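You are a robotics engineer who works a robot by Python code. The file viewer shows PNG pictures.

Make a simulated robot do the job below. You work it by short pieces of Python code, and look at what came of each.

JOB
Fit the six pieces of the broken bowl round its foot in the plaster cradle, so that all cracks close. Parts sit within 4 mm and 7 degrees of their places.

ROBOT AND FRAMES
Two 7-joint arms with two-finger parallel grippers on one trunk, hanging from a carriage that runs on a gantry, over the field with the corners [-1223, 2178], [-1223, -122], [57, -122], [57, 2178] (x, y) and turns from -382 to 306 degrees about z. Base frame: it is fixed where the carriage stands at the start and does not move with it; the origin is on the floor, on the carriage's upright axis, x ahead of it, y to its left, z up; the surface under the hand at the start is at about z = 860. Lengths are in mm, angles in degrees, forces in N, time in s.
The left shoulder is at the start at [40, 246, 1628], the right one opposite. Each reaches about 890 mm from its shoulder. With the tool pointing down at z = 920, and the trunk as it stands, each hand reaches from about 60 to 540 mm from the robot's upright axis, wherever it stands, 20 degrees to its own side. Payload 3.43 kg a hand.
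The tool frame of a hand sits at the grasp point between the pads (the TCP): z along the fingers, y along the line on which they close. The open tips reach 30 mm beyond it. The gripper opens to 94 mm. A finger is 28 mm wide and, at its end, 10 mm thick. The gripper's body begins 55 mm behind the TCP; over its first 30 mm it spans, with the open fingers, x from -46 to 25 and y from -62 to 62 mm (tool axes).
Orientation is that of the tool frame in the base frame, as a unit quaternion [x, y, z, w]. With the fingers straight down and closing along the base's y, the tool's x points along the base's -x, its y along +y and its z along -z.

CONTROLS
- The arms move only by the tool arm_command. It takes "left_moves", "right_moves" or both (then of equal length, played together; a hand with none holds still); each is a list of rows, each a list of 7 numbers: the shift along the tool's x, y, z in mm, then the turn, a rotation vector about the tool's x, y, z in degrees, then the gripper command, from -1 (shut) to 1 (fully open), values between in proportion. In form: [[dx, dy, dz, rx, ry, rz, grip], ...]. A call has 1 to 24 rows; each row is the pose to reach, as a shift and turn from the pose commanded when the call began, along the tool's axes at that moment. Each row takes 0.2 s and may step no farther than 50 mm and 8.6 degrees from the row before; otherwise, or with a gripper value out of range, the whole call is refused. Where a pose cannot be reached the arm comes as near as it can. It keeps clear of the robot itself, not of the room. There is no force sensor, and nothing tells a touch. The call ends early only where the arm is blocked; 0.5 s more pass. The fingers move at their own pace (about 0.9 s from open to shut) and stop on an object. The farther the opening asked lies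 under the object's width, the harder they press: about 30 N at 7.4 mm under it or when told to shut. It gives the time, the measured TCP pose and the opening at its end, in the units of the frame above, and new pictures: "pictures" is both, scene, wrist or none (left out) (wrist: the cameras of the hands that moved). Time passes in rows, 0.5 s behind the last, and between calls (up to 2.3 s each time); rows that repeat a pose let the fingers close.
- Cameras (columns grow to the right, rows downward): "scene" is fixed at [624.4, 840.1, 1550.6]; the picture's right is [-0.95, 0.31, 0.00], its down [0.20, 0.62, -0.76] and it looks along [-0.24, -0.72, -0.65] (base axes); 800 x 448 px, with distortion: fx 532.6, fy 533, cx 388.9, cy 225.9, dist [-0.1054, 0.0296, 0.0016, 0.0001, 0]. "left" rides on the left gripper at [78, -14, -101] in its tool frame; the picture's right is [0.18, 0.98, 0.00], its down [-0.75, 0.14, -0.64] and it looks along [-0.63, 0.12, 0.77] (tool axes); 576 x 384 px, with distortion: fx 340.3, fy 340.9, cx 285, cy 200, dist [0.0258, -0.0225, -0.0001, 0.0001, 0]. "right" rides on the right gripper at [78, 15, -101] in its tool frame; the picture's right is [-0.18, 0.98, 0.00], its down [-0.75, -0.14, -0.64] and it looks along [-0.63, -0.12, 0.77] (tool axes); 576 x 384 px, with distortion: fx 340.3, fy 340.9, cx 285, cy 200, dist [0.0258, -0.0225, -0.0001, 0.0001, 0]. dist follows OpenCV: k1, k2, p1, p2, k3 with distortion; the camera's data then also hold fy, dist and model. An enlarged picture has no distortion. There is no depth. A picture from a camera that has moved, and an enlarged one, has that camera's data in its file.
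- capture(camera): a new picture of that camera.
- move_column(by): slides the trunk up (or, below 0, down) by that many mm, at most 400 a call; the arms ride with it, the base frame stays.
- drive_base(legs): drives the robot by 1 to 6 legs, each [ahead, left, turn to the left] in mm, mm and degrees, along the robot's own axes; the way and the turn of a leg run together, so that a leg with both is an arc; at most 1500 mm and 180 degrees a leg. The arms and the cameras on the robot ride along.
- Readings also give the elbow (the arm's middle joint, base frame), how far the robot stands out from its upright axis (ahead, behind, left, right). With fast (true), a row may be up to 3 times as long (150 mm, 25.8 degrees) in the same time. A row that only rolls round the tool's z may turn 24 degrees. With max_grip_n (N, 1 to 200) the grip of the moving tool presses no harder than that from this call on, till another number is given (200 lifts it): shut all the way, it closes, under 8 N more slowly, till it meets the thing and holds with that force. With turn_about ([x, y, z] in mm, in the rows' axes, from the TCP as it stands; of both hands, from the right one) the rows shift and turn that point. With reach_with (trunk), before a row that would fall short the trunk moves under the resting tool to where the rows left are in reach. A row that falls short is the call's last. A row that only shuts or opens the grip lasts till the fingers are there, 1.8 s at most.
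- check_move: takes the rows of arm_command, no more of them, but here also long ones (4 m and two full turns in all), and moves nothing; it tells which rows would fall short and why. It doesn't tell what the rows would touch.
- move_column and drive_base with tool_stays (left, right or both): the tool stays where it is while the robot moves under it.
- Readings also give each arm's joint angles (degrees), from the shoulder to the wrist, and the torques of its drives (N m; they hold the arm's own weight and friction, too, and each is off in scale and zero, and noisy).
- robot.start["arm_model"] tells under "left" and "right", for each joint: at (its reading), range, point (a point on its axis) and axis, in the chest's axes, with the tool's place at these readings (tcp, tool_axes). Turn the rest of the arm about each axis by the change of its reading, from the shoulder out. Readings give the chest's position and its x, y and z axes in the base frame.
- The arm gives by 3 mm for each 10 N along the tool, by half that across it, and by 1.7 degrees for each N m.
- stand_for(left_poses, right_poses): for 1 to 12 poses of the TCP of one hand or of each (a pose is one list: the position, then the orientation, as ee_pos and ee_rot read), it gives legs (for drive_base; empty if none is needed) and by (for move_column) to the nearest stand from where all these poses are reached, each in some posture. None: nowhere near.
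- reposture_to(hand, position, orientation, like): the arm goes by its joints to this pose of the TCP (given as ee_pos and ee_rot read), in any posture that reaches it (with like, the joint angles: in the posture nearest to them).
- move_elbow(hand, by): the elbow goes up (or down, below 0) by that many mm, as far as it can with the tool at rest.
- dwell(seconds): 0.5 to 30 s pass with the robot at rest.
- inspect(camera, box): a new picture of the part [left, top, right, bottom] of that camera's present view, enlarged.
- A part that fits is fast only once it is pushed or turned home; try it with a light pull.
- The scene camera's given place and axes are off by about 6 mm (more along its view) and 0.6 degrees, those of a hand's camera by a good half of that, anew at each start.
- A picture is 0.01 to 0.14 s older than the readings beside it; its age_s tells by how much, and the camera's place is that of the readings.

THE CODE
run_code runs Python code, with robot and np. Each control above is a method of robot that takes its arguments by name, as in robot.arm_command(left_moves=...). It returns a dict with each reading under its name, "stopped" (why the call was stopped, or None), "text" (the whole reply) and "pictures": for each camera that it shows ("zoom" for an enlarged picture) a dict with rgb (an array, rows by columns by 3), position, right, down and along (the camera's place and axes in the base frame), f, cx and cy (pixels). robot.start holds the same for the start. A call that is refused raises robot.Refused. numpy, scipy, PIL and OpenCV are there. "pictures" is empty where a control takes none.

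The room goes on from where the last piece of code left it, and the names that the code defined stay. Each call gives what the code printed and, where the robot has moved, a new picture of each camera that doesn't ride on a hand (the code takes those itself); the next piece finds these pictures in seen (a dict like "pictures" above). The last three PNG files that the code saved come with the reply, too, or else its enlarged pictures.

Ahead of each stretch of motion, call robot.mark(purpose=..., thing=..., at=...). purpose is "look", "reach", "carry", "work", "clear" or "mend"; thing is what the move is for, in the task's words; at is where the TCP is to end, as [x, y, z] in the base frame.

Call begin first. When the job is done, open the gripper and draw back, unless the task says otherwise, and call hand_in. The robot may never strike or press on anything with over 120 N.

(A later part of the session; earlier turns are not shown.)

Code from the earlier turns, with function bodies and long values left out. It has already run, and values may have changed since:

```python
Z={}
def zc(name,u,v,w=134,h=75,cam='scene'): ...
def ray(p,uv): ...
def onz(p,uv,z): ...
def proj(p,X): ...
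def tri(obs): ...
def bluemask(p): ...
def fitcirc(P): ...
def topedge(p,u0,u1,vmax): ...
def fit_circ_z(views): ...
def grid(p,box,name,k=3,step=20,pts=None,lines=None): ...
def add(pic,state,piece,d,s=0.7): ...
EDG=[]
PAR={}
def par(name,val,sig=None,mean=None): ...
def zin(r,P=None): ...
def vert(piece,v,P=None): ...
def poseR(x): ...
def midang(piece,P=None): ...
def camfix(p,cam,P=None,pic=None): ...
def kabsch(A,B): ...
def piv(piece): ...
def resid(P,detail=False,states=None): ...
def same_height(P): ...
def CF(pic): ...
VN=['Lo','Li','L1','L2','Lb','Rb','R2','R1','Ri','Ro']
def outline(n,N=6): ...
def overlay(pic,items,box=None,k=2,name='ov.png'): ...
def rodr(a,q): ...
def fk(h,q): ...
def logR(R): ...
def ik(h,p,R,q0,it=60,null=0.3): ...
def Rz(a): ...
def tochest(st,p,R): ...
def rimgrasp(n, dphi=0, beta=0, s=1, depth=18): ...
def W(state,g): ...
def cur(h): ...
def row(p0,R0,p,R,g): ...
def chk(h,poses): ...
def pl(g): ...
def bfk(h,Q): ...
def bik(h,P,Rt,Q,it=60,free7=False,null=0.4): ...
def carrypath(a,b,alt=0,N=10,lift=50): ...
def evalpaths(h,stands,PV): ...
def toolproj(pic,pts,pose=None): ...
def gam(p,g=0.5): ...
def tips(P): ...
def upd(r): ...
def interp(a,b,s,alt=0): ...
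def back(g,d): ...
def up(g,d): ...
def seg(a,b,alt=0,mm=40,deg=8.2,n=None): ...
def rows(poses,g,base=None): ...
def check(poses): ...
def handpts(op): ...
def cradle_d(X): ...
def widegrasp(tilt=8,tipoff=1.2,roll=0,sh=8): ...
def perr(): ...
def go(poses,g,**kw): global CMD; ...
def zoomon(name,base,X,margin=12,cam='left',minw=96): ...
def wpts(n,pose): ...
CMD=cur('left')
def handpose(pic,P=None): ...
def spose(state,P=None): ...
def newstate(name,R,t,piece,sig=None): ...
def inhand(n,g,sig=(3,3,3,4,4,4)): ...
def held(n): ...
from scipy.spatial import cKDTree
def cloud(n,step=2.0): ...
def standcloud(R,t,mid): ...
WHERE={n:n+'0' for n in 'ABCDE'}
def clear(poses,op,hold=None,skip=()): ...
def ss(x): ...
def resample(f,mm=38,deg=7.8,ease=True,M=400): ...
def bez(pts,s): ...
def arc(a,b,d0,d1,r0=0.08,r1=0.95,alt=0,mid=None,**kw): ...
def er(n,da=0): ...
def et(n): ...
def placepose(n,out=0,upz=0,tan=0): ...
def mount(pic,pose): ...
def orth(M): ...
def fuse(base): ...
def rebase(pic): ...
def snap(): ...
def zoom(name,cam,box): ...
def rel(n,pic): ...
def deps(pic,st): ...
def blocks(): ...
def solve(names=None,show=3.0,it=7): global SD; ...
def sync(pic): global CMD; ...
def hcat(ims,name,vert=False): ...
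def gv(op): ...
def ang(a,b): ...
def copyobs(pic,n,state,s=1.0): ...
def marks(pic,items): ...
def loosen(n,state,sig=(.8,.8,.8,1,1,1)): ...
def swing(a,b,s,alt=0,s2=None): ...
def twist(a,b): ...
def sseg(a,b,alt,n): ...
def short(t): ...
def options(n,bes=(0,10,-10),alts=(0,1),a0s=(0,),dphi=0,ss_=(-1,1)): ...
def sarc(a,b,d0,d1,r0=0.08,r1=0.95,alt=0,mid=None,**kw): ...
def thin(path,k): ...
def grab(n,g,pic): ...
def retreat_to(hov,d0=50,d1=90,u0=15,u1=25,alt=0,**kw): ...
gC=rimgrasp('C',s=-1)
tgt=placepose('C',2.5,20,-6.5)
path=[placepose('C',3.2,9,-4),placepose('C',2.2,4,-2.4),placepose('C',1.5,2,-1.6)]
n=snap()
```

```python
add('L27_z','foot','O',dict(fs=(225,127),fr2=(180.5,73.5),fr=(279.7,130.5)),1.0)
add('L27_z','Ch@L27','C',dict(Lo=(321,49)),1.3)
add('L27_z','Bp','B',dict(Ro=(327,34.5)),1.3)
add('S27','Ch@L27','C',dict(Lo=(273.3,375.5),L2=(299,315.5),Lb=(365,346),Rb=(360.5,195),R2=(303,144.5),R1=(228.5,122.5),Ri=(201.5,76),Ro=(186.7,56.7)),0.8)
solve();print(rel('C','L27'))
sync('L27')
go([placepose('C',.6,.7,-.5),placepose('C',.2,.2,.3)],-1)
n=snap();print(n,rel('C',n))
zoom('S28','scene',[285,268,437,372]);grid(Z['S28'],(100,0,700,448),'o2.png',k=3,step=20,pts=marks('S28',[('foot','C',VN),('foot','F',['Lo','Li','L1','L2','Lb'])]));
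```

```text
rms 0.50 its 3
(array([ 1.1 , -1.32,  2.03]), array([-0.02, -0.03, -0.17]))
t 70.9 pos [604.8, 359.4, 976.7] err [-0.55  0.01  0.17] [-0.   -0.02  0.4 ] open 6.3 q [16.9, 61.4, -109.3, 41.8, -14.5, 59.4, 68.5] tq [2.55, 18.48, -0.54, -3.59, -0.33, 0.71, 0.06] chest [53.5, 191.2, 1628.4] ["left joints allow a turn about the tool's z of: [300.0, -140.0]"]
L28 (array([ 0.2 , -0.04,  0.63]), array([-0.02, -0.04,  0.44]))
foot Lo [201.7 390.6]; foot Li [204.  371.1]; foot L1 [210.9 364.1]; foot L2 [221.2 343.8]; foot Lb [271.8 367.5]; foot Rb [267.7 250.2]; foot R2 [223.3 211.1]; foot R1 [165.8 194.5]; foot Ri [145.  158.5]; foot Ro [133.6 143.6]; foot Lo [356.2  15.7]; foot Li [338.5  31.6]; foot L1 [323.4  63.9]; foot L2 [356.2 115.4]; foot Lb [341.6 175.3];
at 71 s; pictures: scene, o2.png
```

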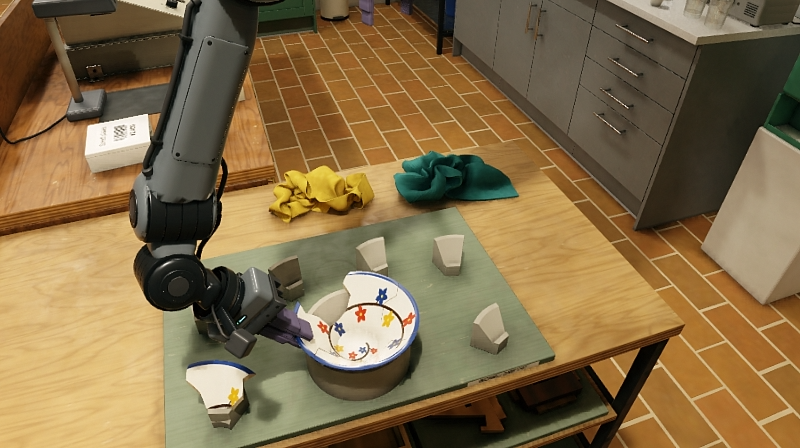

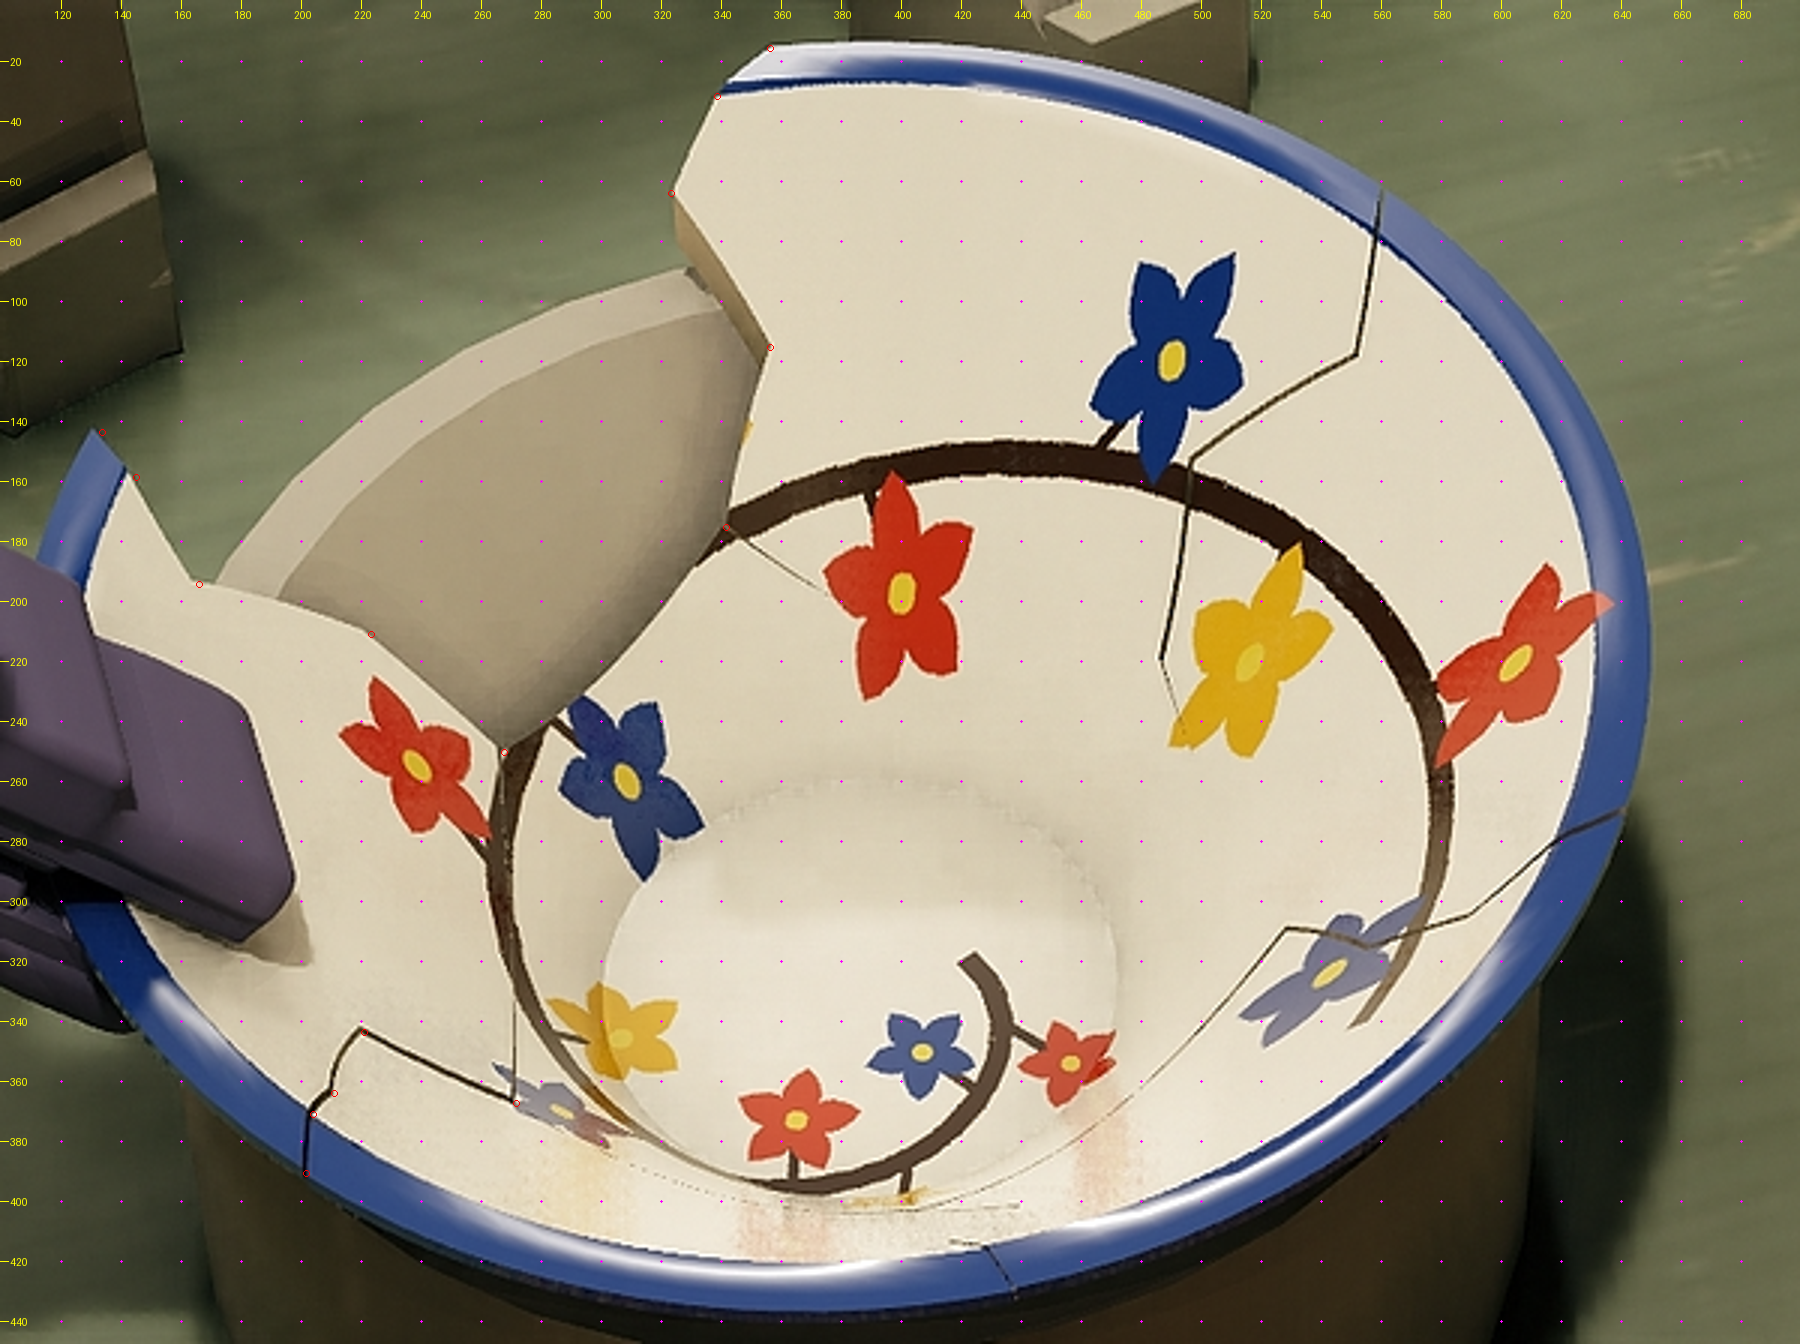

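```python
robot.mark(purpose='clear',thing='the bowl piece with the red flower',at=[float(v) for v in back(CMD,35)[0]])
go([CMD],gv(28))
newstate('Cp',*spose('foot'),'C',[1.5,1.5,1.5,2,2,2]);WHERE['C']='Cp'
zoom('S29','scene',[265,268,399,343]);grid(Z['S29'],(150,0,600,448),'o2.png',k=3,step=20,pts=marks('S29',[('foot','C',VN),('foot','F',['Lo','Li','L1','L2','Lb'])]))
options('E',a0s=(0,),bes=(0,10,-10),alts=(0,))
```

```text
t 71.6 pos [604.3, 359.6, 976.6] err [-1.05  0.21  0.07] [-0.   -0.02  0.4 ] open 28.2 q [16.9, 61.5, -109.2, 42.1, -14.5, 59.2, 68.4] tq [2.27, 18.85, -0.29, -3.7, -0.42, 0.67, 0.11] chest [53.5, 191.1, 1628.4] ["left joints allow a turn about the tool's z of: [300.0, -140.0]"]
foot Lo [297.5 542. ]; foot Li [300.7 514.9]; foot L1 [310.2 505.2]; foot L2 [324.5 477. ]; foot Lb [394.7 509.8]; foot Rb [389.  347.1]; foot R2 [327.4 293. ]; foot R1 [247.7 269.9]; foot Ri [218.8 220. ]; foot Ro [202.9 199.3]; foot Lo [511.7  21.9]; foot Li [487.2  43.9]; foot L1 [466.3  88.8]; foot L2 [511.7 160.2]; foot Lb [491.5 243.3]; 
be 0 s -1 a0 0 alt 0 103 -39 every row is in reach
be 0 s 1 a0 0 alt 0 -77 -39 row 18, 19 (row 18: joint 5, 7 at its end; short by 20.0 mm and 5.0 degrees +other)
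be 10 s -1 a0 0 alt 0 98 -38 every row is in reach
be 10 s 1 a0 0 alt 0 -82 -38 row 19 (row 19: joint 5, 7 at its end; short by 18.0 mm and 5.0 degrees +other)
be -10 s -1 a0 0 alt 0 108 -38 every row is in reach
be -10 s 1 a0 0 alt 0 -72 -38 row 17, 18, 19, 20 (row 17: joint 5, 7 at its end; short by 15.0 mm and 4.0 degrees +other)
at 72 s; pictures: scene, o2.png
```

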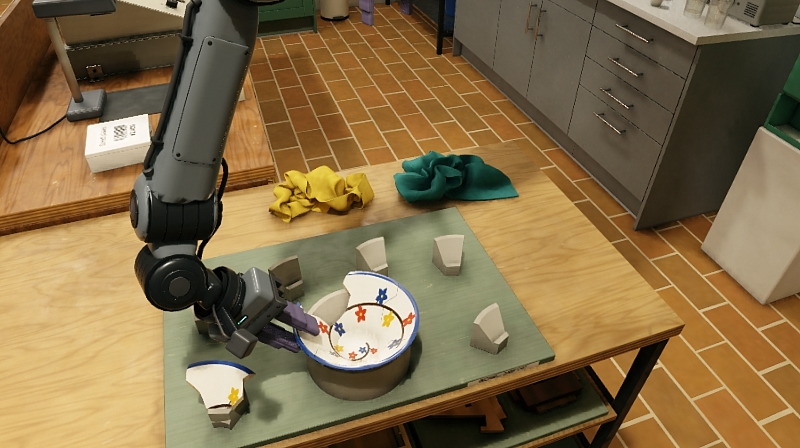

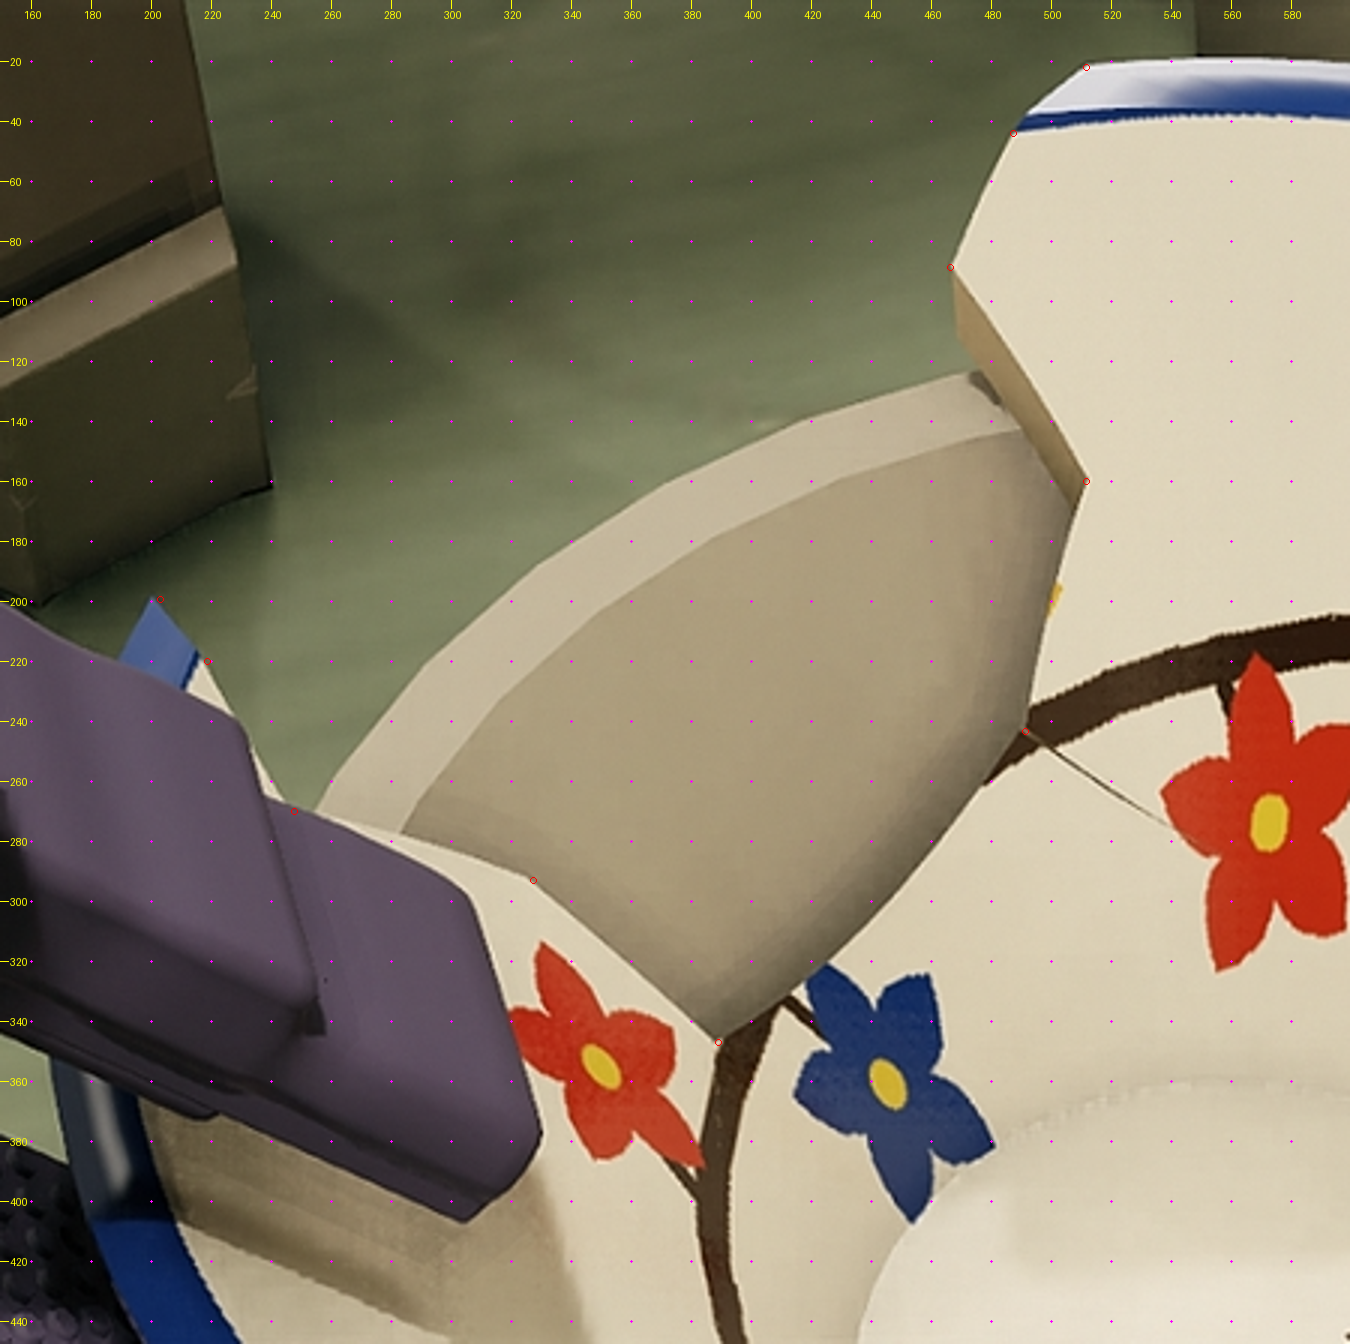

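```python
gE=rimgrasp('E',s=-1);pickE=W('E0',gE);hov=back(pickE,32)
path=retreat_to(hov,d0=30,d1=55,u0=10,u1=15,deg=8.2);clear(path+[pickE],28);clear([pickE],28,skip=('E',))
b=W('foot',gE);clear([b],28,skip=('E',));tg=up(b,18)
p2=sarc(pickE,tg,np.array([0,0,120.]),np.array([0,0,130.]),r0=.1,r1=.8)
print(len(path),len(p2),short(check(thin(path,10)+[pickE]+thin(p2,12)+[b])),short(check(path[:24])))
```

```text
0 [612. 359. 984.] ['hand-C 10.2']
1 [ 625.  360. 1000.] ['hand-C 14.4']
2 [ 630.  358. 1008.] ['hand-C 22.2']
3 [ 636.  356. 1015.] ['hand-C 31.0']
4 [ 640.  353. 1019.] ['hand-C 35.1']
5 [ 643.  351. 1022.] ['hand-C 37.5']
6 [ 646.  349. 1024.] ['hand-C 39.5']
7 [ 649.  347. 1026.] ['hand-C 41.5']
8 [ 651.  345. 1027.] ['hand-C 43.7']
9 [ 654.  343. 1027.] ['hand-C 46.3']
10 [ 657.  341. 1028.] ['hand-C 49.4']
11 [ 659.  339. 1028.] ['hand-E 52.6']
12 [ 662.  337. 1027.] ['hand-E 52.7']
13 [ 665.  336. 1026.] ['hand-E 52.3']
14 [ 668.  335. 1024.] ['hand-E 51.1']
15 [ 671.  334. 1021.] ['hand-E 48.7']
16 [ 675.  335. 1016.] ['hand-E 44.2']
17 [ 682.  339. 1001.] ['hand-E 29.0']
18 [686. 346. 988.] ['hand-E 17.7']
19 [695. 364. 964.] ['hand-E 10.1']
0 [695. 364. 964.] ['hand-standE 12.0']
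0 [548. 270. 977.] ['hand-cradle 7.9']
19 11 every row is in reach every row is in reach
at 72 s; pictures: scene
```

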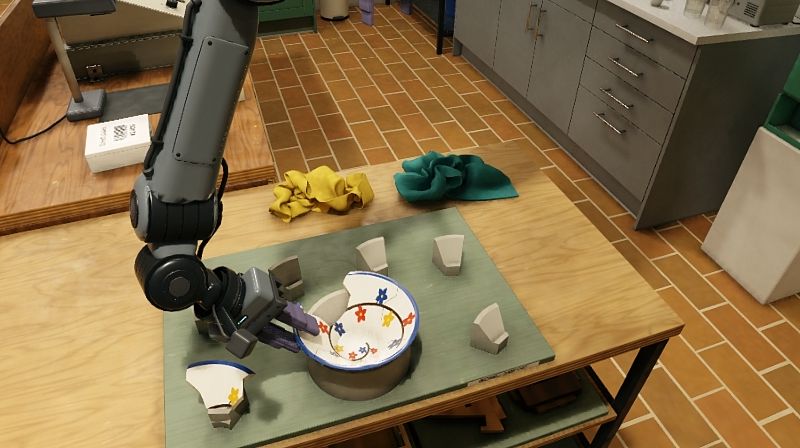

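```python
R,t=spose('Cp');print('hand-C at E pick',cKDTree(cloud('C')@R.T+t).query(handpts(28)@pickE[1].T+pickE[0])[0].min())
robot.mark(purpose='reach',thing='the bowl piece with the yellow flower',at=[float(v) for v in pickE[0]])
go(path,gv(28))
n=snap();print(n)
zoomon(n+'_E',n,wpts('E',spose('E0')))
overlay(n+'_E',[('E',spose('E0'))],name='o1.png');marks(n+'_E',[('E0','E',VN+['L1d','L2d','Lbd'])])
zoom('S30','scene',[275,268,409,343]);grid(Z['S30'],(80,0,530,448),'o2.png',k=3,step=20,pts=marks('S30',[('foot','C',VN),('foot','F',['Lo','Li','L1','L2','Lb'])]));
```

```text
hand-C at E pick 26.10687015617621
t 75.9 pos [683.6, 345.0, 987.1] err [-2.81 -0.52 -1.29] [-0.3   0.34  0.29] open 28.2 q [42.6, 60.4, -125.0, 68.6, -46.5, -19.0, -25.0] tq [7.19, 13.23, 0.8, -1.18, -1.26, -0.4, 0.08] chest [55.6, 190.0, 1627.7] ["left joints allow a turn about the tool's z of: [150.0, -220.0]"]
L29
E0 Lo [304.  21.]; E0 Li [281.6   9.2]; E0 L1 [278.3  -0.7]; E0 L2 [296.5  62.2]; E0 Lb [300.5  75.5]; E0 Rb [286.5 192.2]; E0 R2 [268.4 247. ]; E0 R1 [271.1 277.1]; E0 Ri [257.2 314.2]; E0 Ro [256.3 340.1]; E0 L1d [300.5  -1.3]; E0 L2d [315.   59.6]; E0 Lbd [316.9  72.9]; 
foot Lo [237.4 542.5]; foot Li [240.7 515.4]; foot L1 [250.2 505.7]; foot L2 [264.5 477.4]; foot Lb [334.8 510.3]; foot Rb [329.1 347.4]; foot R2 [267.4 293.2]; foot R1 [187.7 270.1]; foot Ri [158.7 220.1]; foot Ro [142.8 199.4]; foot Lo [452.   21.9]; foot Li [427.4  43.8]; foot L1 [406.5  88.8]; foot L2 [452.  160.2]; foot Lb [431.7 243.4];
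at 76 s; pictures: scene, o1.png, o2.png
```

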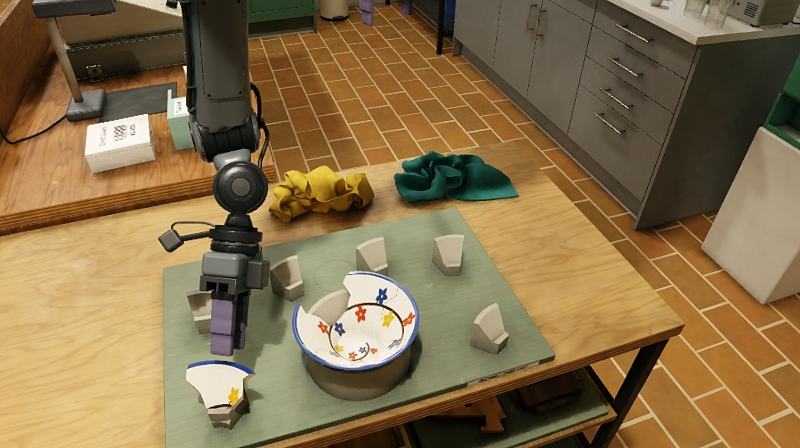

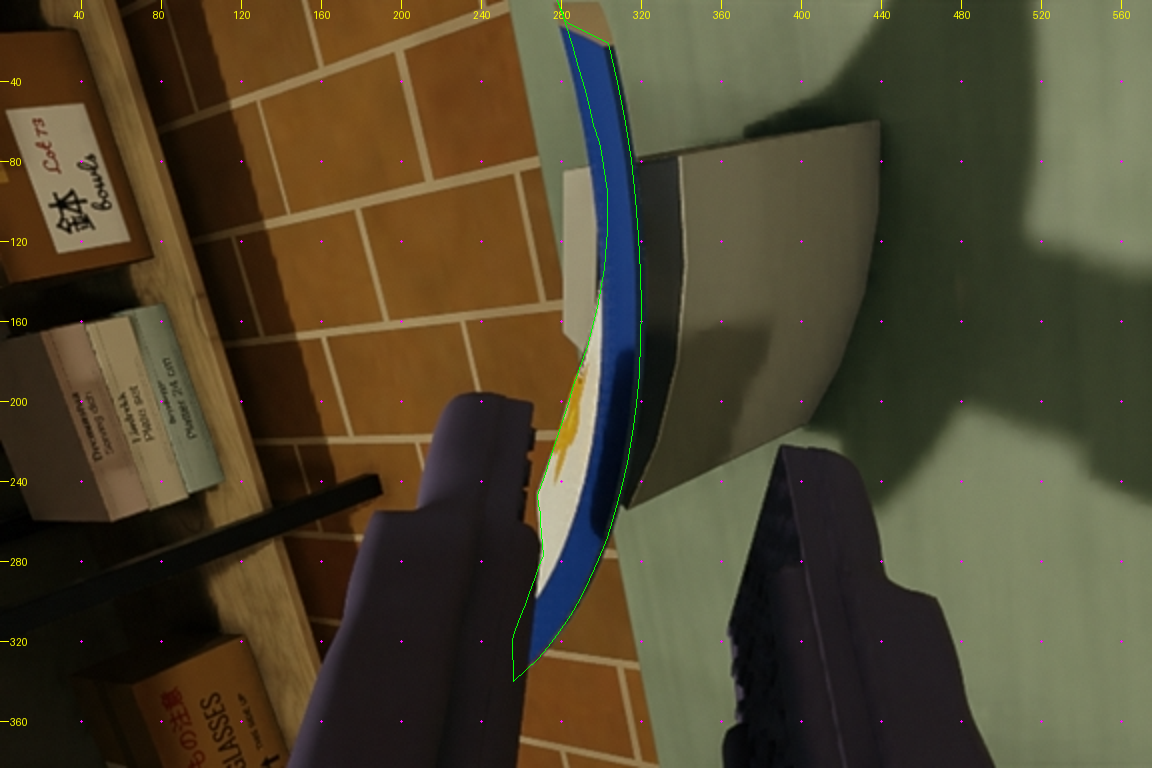

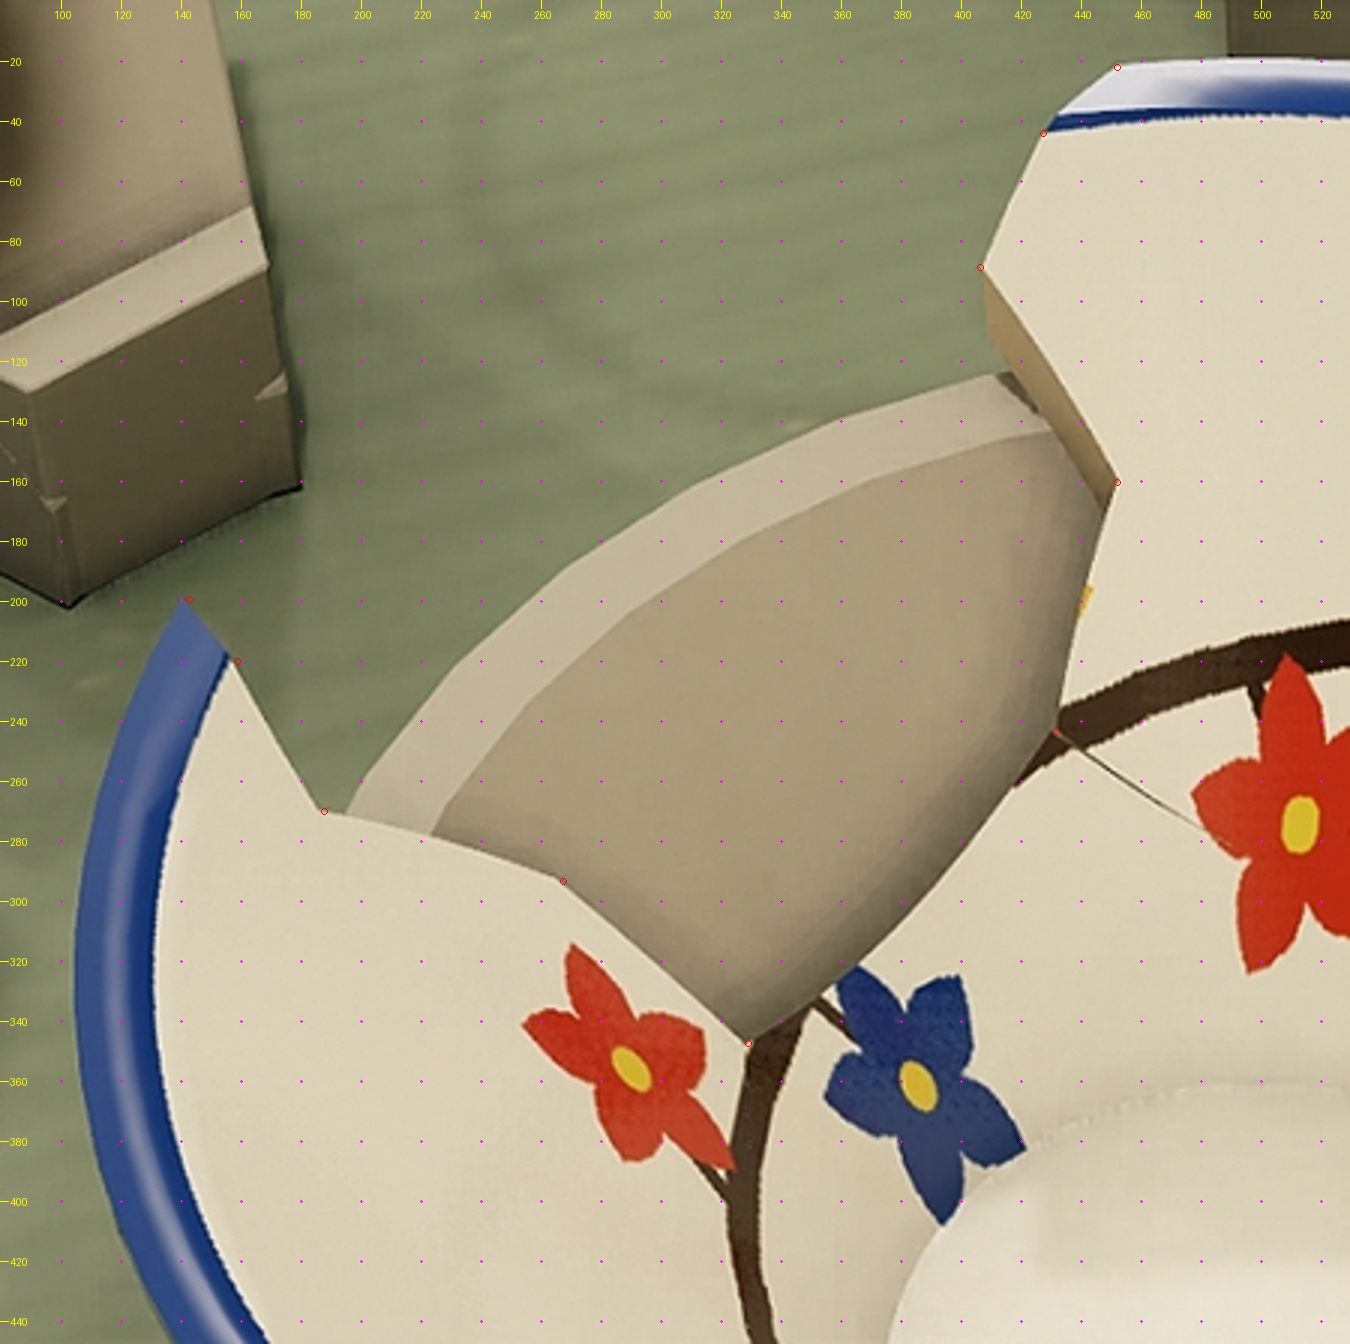

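```python
add('S30','Cp','C',dict(Ro=(140.5,198.7),Ri=(157,219),R1=(185.7,269.7),R2=(266.5,293),Rb=(328.5,347)),0.7)
add('S30','Fp','F',dict(Lo=(451,21),Li=(426.7,44),L1=(406.5,89),L2=(452,160),Lb=(432,243)),0.7)
add('L29_E','E0','E',dict(Lo=(302,23.5),Li=(279,12),R2=(268,248)),1.5)
EDG.append(('L29_E','E0','rim',np.array([(312,80),(317,160),(310,240),(290,300)],float),1.5))
solve();print(PAR['h_L29'],PAR['Cp'],PAR['Fp'])
gE=rimgrasp('E',s=-1)
n=grab('E',gE,'L29')
zoomon(n+'_E',n,wpts('E',spose('E0')));zoom('S31','scene',[148,354,291,434])
overlay(n+'_E',[('E',spose('Eh@'+n))],name='o1.png');overlay('S31',[('E',spose('E0'))],name='o2.png')
tgt=placepose('E',1.5,18,0)
path=sarc(CMD,tgt,np.array([0,-3,110.]),np.array([0,0,105.]),r0=.1,r1=.75,mm=30)
clear(path,6,'E');print(short(check(thin(path,23)+[placepose('E')])))
```

```text
rms 0.49 its 3
[ 0.05 -0.2  -0.06  0.02 -0.    0.01] [ 0.44 -0.12  0.45  0.46  0.44 -0.21] [ 0.5  -0.21 -0.52 -0.02  0.01  0.07]
t 76.9 pos [695.5, 366.8, 965.4] err [0.15 2.49 1.18] [ 0.18 -0.01  0.24] open 28.2 q [37.5, 57.0, -125.2, 60.5, -42.1, -15.5, -26.0] tq [6.67, 14.32, -0.33, -1.75, -1.38, -0.41, 0.09] chest [55.6, 190.0, 1627.7] ["left joints allow a turn about the tool's z of: [150.0, -360.0]"]
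t 77.6 pos [695.5, 366.4, 965.3] err [0.15 2.09 1.08] [ 0.18 -0.01  0.24] open 6.1 q [37.5, 57.0, -125.2, 60.5, -42.1, -15.5, -26.0] tq [6.42, 14.1, -0.43, -1.98, -1.53, -0.39, 0.08] chest [55.5, 190.0, 1627.7] ["left joints allow a turn about the tool's z of: [150.0, -360.0]"]
L30 hand vs plan [0.82 1.82 1.11]
0 [695. 364. 976.] ['hand-standE 19.6', 'E-standE 4.9']
1 [ 688.  359. 1003.] ['hand-C 44.3', 'E-standE 16.5']
2 [ 675.  350. 1027.] ['hand-C 67.7', 'E-standE 31.0']
3 [ 660.  340. 1043.] ['hand-C 62.9', 'E-standE 46.7']
4 [ 646.  332. 1052.] ['hand-C 61.1', 'E-C 39.1']
5 [ 631.  323. 1058.] ['hand-C 61.5', 'E-C 30.8']
6 [ 616.  313. 1062.] ['hand-C 62.7', 'E-C 26.5']
7 [ 598.  302. 1062.] ['hand-C 62.5', 'E-C 25.8']
8 [ 575.  288. 1054.] ['hand-C 54.8', 'E-C 29.7']
9 [ 557.  276. 1035.] ['hand-C 43.1', 'E-C 26.6']
10 [ 548.  271. 1008.] ['hand-F 27.2', 'E-C 12.2']
11 [548. 271. 996.] ['hand-F 20.2', 'E-C 5.1']
every row is in reach
at 78 s; pictures: scene, o1.png, o2.png
```

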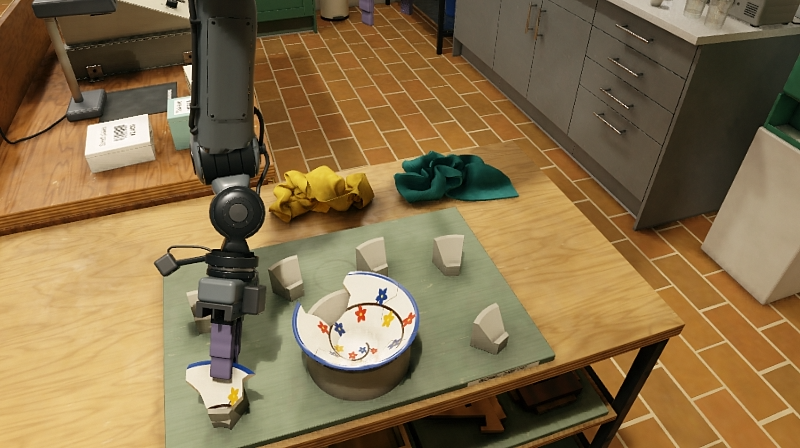

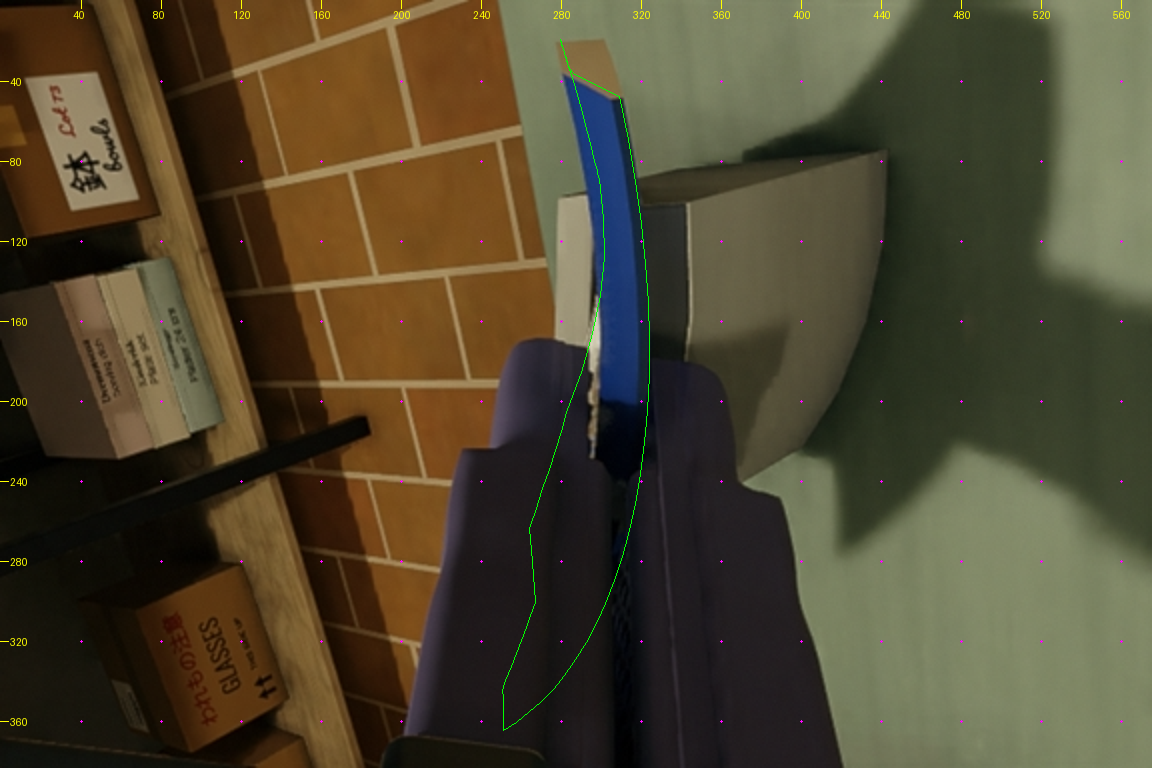

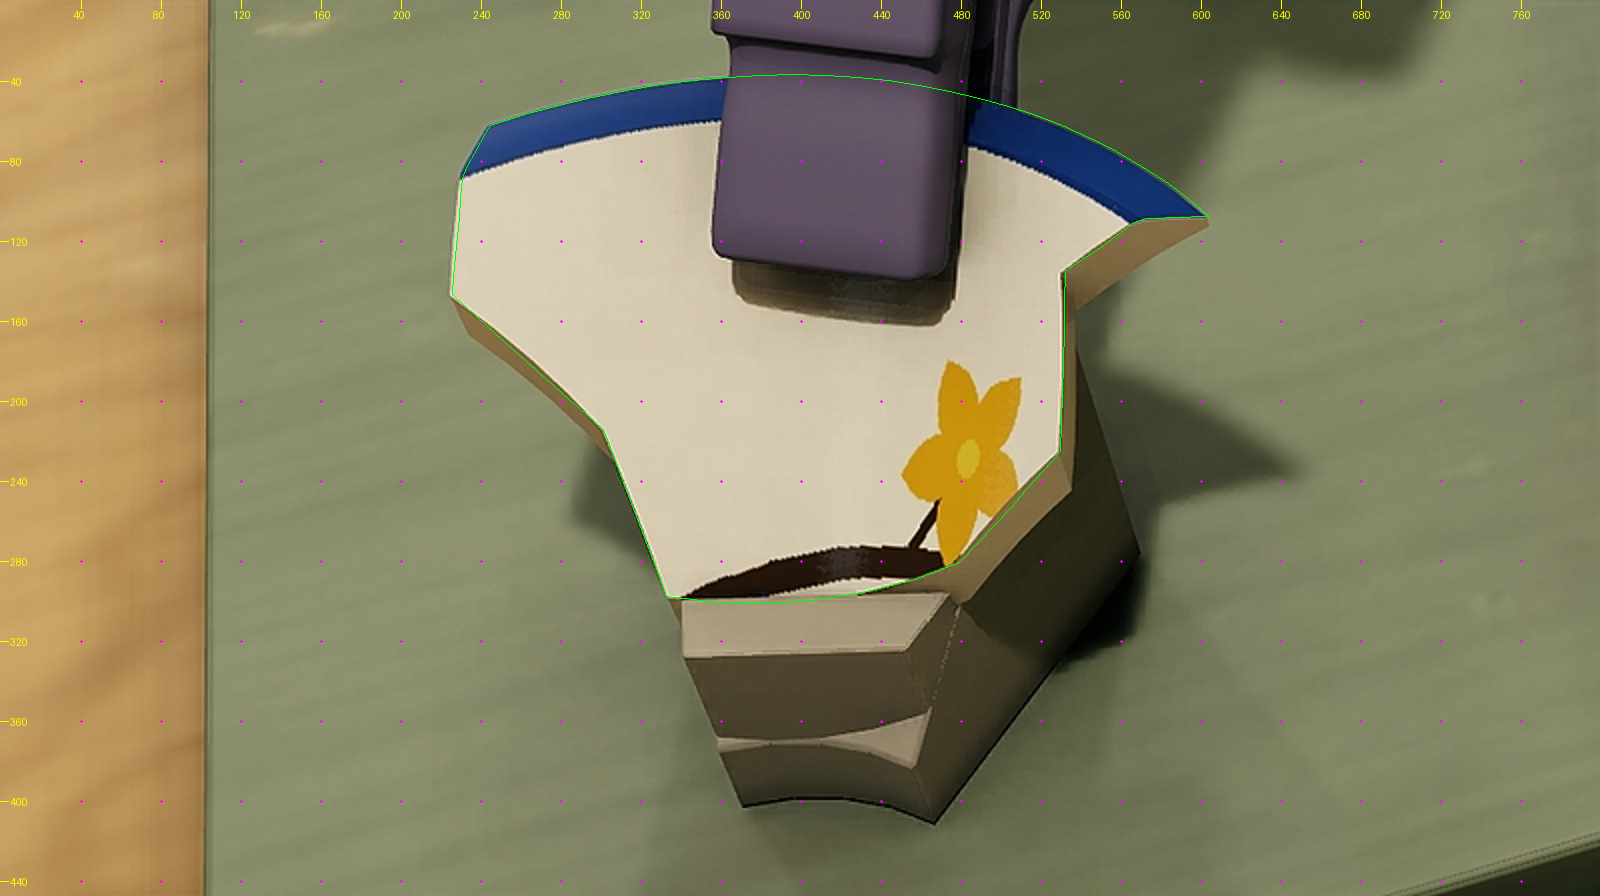

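```python
copyobs('E','E','Eh@L30')
add('L30_E','Eh@L30','E',dict(Lo=(306,49),Li=(280.5,36),L1=(277,20.5),L1d=(301,19)),1.2)
solve();print(PAR['Eh'],PAR['h_L30']);loosen('E','Eh@L30',(.6,.6,.6,1,1,1))
tgt=placepose('E',1.0,20,0)
path=sarc(CMD,tgt,np.array([0,-3,120.]),np.array([0,0,105.]),r0=.1,r1=.75,mm=30)
clear(path[:3]+path[-3:],6,'E')
robot.mark(purpose='carry',thing='the bowl piece with the yellow flower',at=[float(v) for v in placepose('E')[0]])
go(path,-1)
n=snap();print(n,rel('E',n))
zoom('S32','scene',[260,258,403,338]);zoom(n+'_z','left',[160,0,376,144])
grid(Z[n+'_z'],(0,0,576,384),'o1.png',k=3,step=20,pts=marks(n+'_z',[('foot','O',['P6','P1','fb','fy','fr','fs','fr2','fb2']),('Eh@'+n,'E',['Lo','Li','L1','L1d']),('Cp','C',['Ro','Ri','R1','R1d'])]))
grid(Z['S32'],(150,0,560,400),'o2.png',k=3,step=20,pts=marks('S32',[('Eh@'+n,'E',VN+['Lbd','Rbd','R2d'])]));
```

```text
rms 0.49 its 3
[-0.33 -0.54 -0.16 -0.11  0.   -0.01] [ 0.07 -0.06 -0.06  0.01 -0.    0.  ]
0 [695. 364. 976.] ['hand-standE 19.7', 'E-standE 5.5']
1 [ 689.  359. 1004.] ['hand-C 45.1', 'E-standE 18.3']
2 [ 676.  351. 1030.] ['hand-C 69.3', 'E-standE 33.9']
3 [ 557.  277. 1037.] ['hand-C 44.6', 'E-C 28.7']
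4 [ 549.  272. 1010.] ['hand-F 28.4', 'E-C 14.0']
5 [548. 271. 998.] ['hand-F 21.1', 'E-C 6.7']
t 80.5 pos [548.9, 271.4, 998.1] err [0.88 0.21 0.26] [ 0.34  0.07 -0.04] open 6.2 q [39.6, 57.9, -107.4, 71.4, -63.3, 3.1, 15.8] tq [8.5, 12.16, 2.21, 0.47, -1.5, 0.09, 0.15] chest [55.5, 190.0, 1628.0] ["left joints allow a turn about the tool's z of: [200.0, -160.0]"]
L31 (array([ 0.97,  0.67, 20.39]), array([ 0.12,  0.26, -0.03]))
foot P6 [385.8 167. ]; foot P1 [355.8 347.6]; foot fb [384.9 211.9]; foot fy [341.6  84.5]; foot fr [267.   92.9]; foot fs [252.6 159.5]; foot fr2 [214.6 188.5]; foot fb2 [258.7 -18.4]; Eh@L31 Lo [340.5 111.4]; Eh@L31 Li [299.2  88. ]; Eh@L31 L1 [292.3  63.8]; Eh@L31 L1d [331.6  60.3]; Cp Ro [429.3  98.8]; Cp Ri [390.1  78.1]; Cp R1 [376.2  57.3]; Cp R1d [408.1  54.7]; 
Eh@L31 Lo [205.2 187.2]; Eh@L31 Li [220.3 206.5]; Eh@L31 L1 [247.8 254.4]; Eh@L31 L2 [324.3 278.1]; Eh@L31 Lb [383.1 330.6]; Eh@L31 Rb [480.7 233.1]; Eh@L31 R2 [499.9 153.9]; Eh@L31 R1 [456.6  85.8]; Eh@L31 Ri [476.3  43. ]; Eh@L31 Ro [499.6  22.4]; Eh@L31 Lbd [385.5 351.9]; Eh@L31 Rbd [482.4 254.6]; Eh@L31 R2d [501.5 176. ];
at 80 s; pictures: scene, o1.png, o2.png
```

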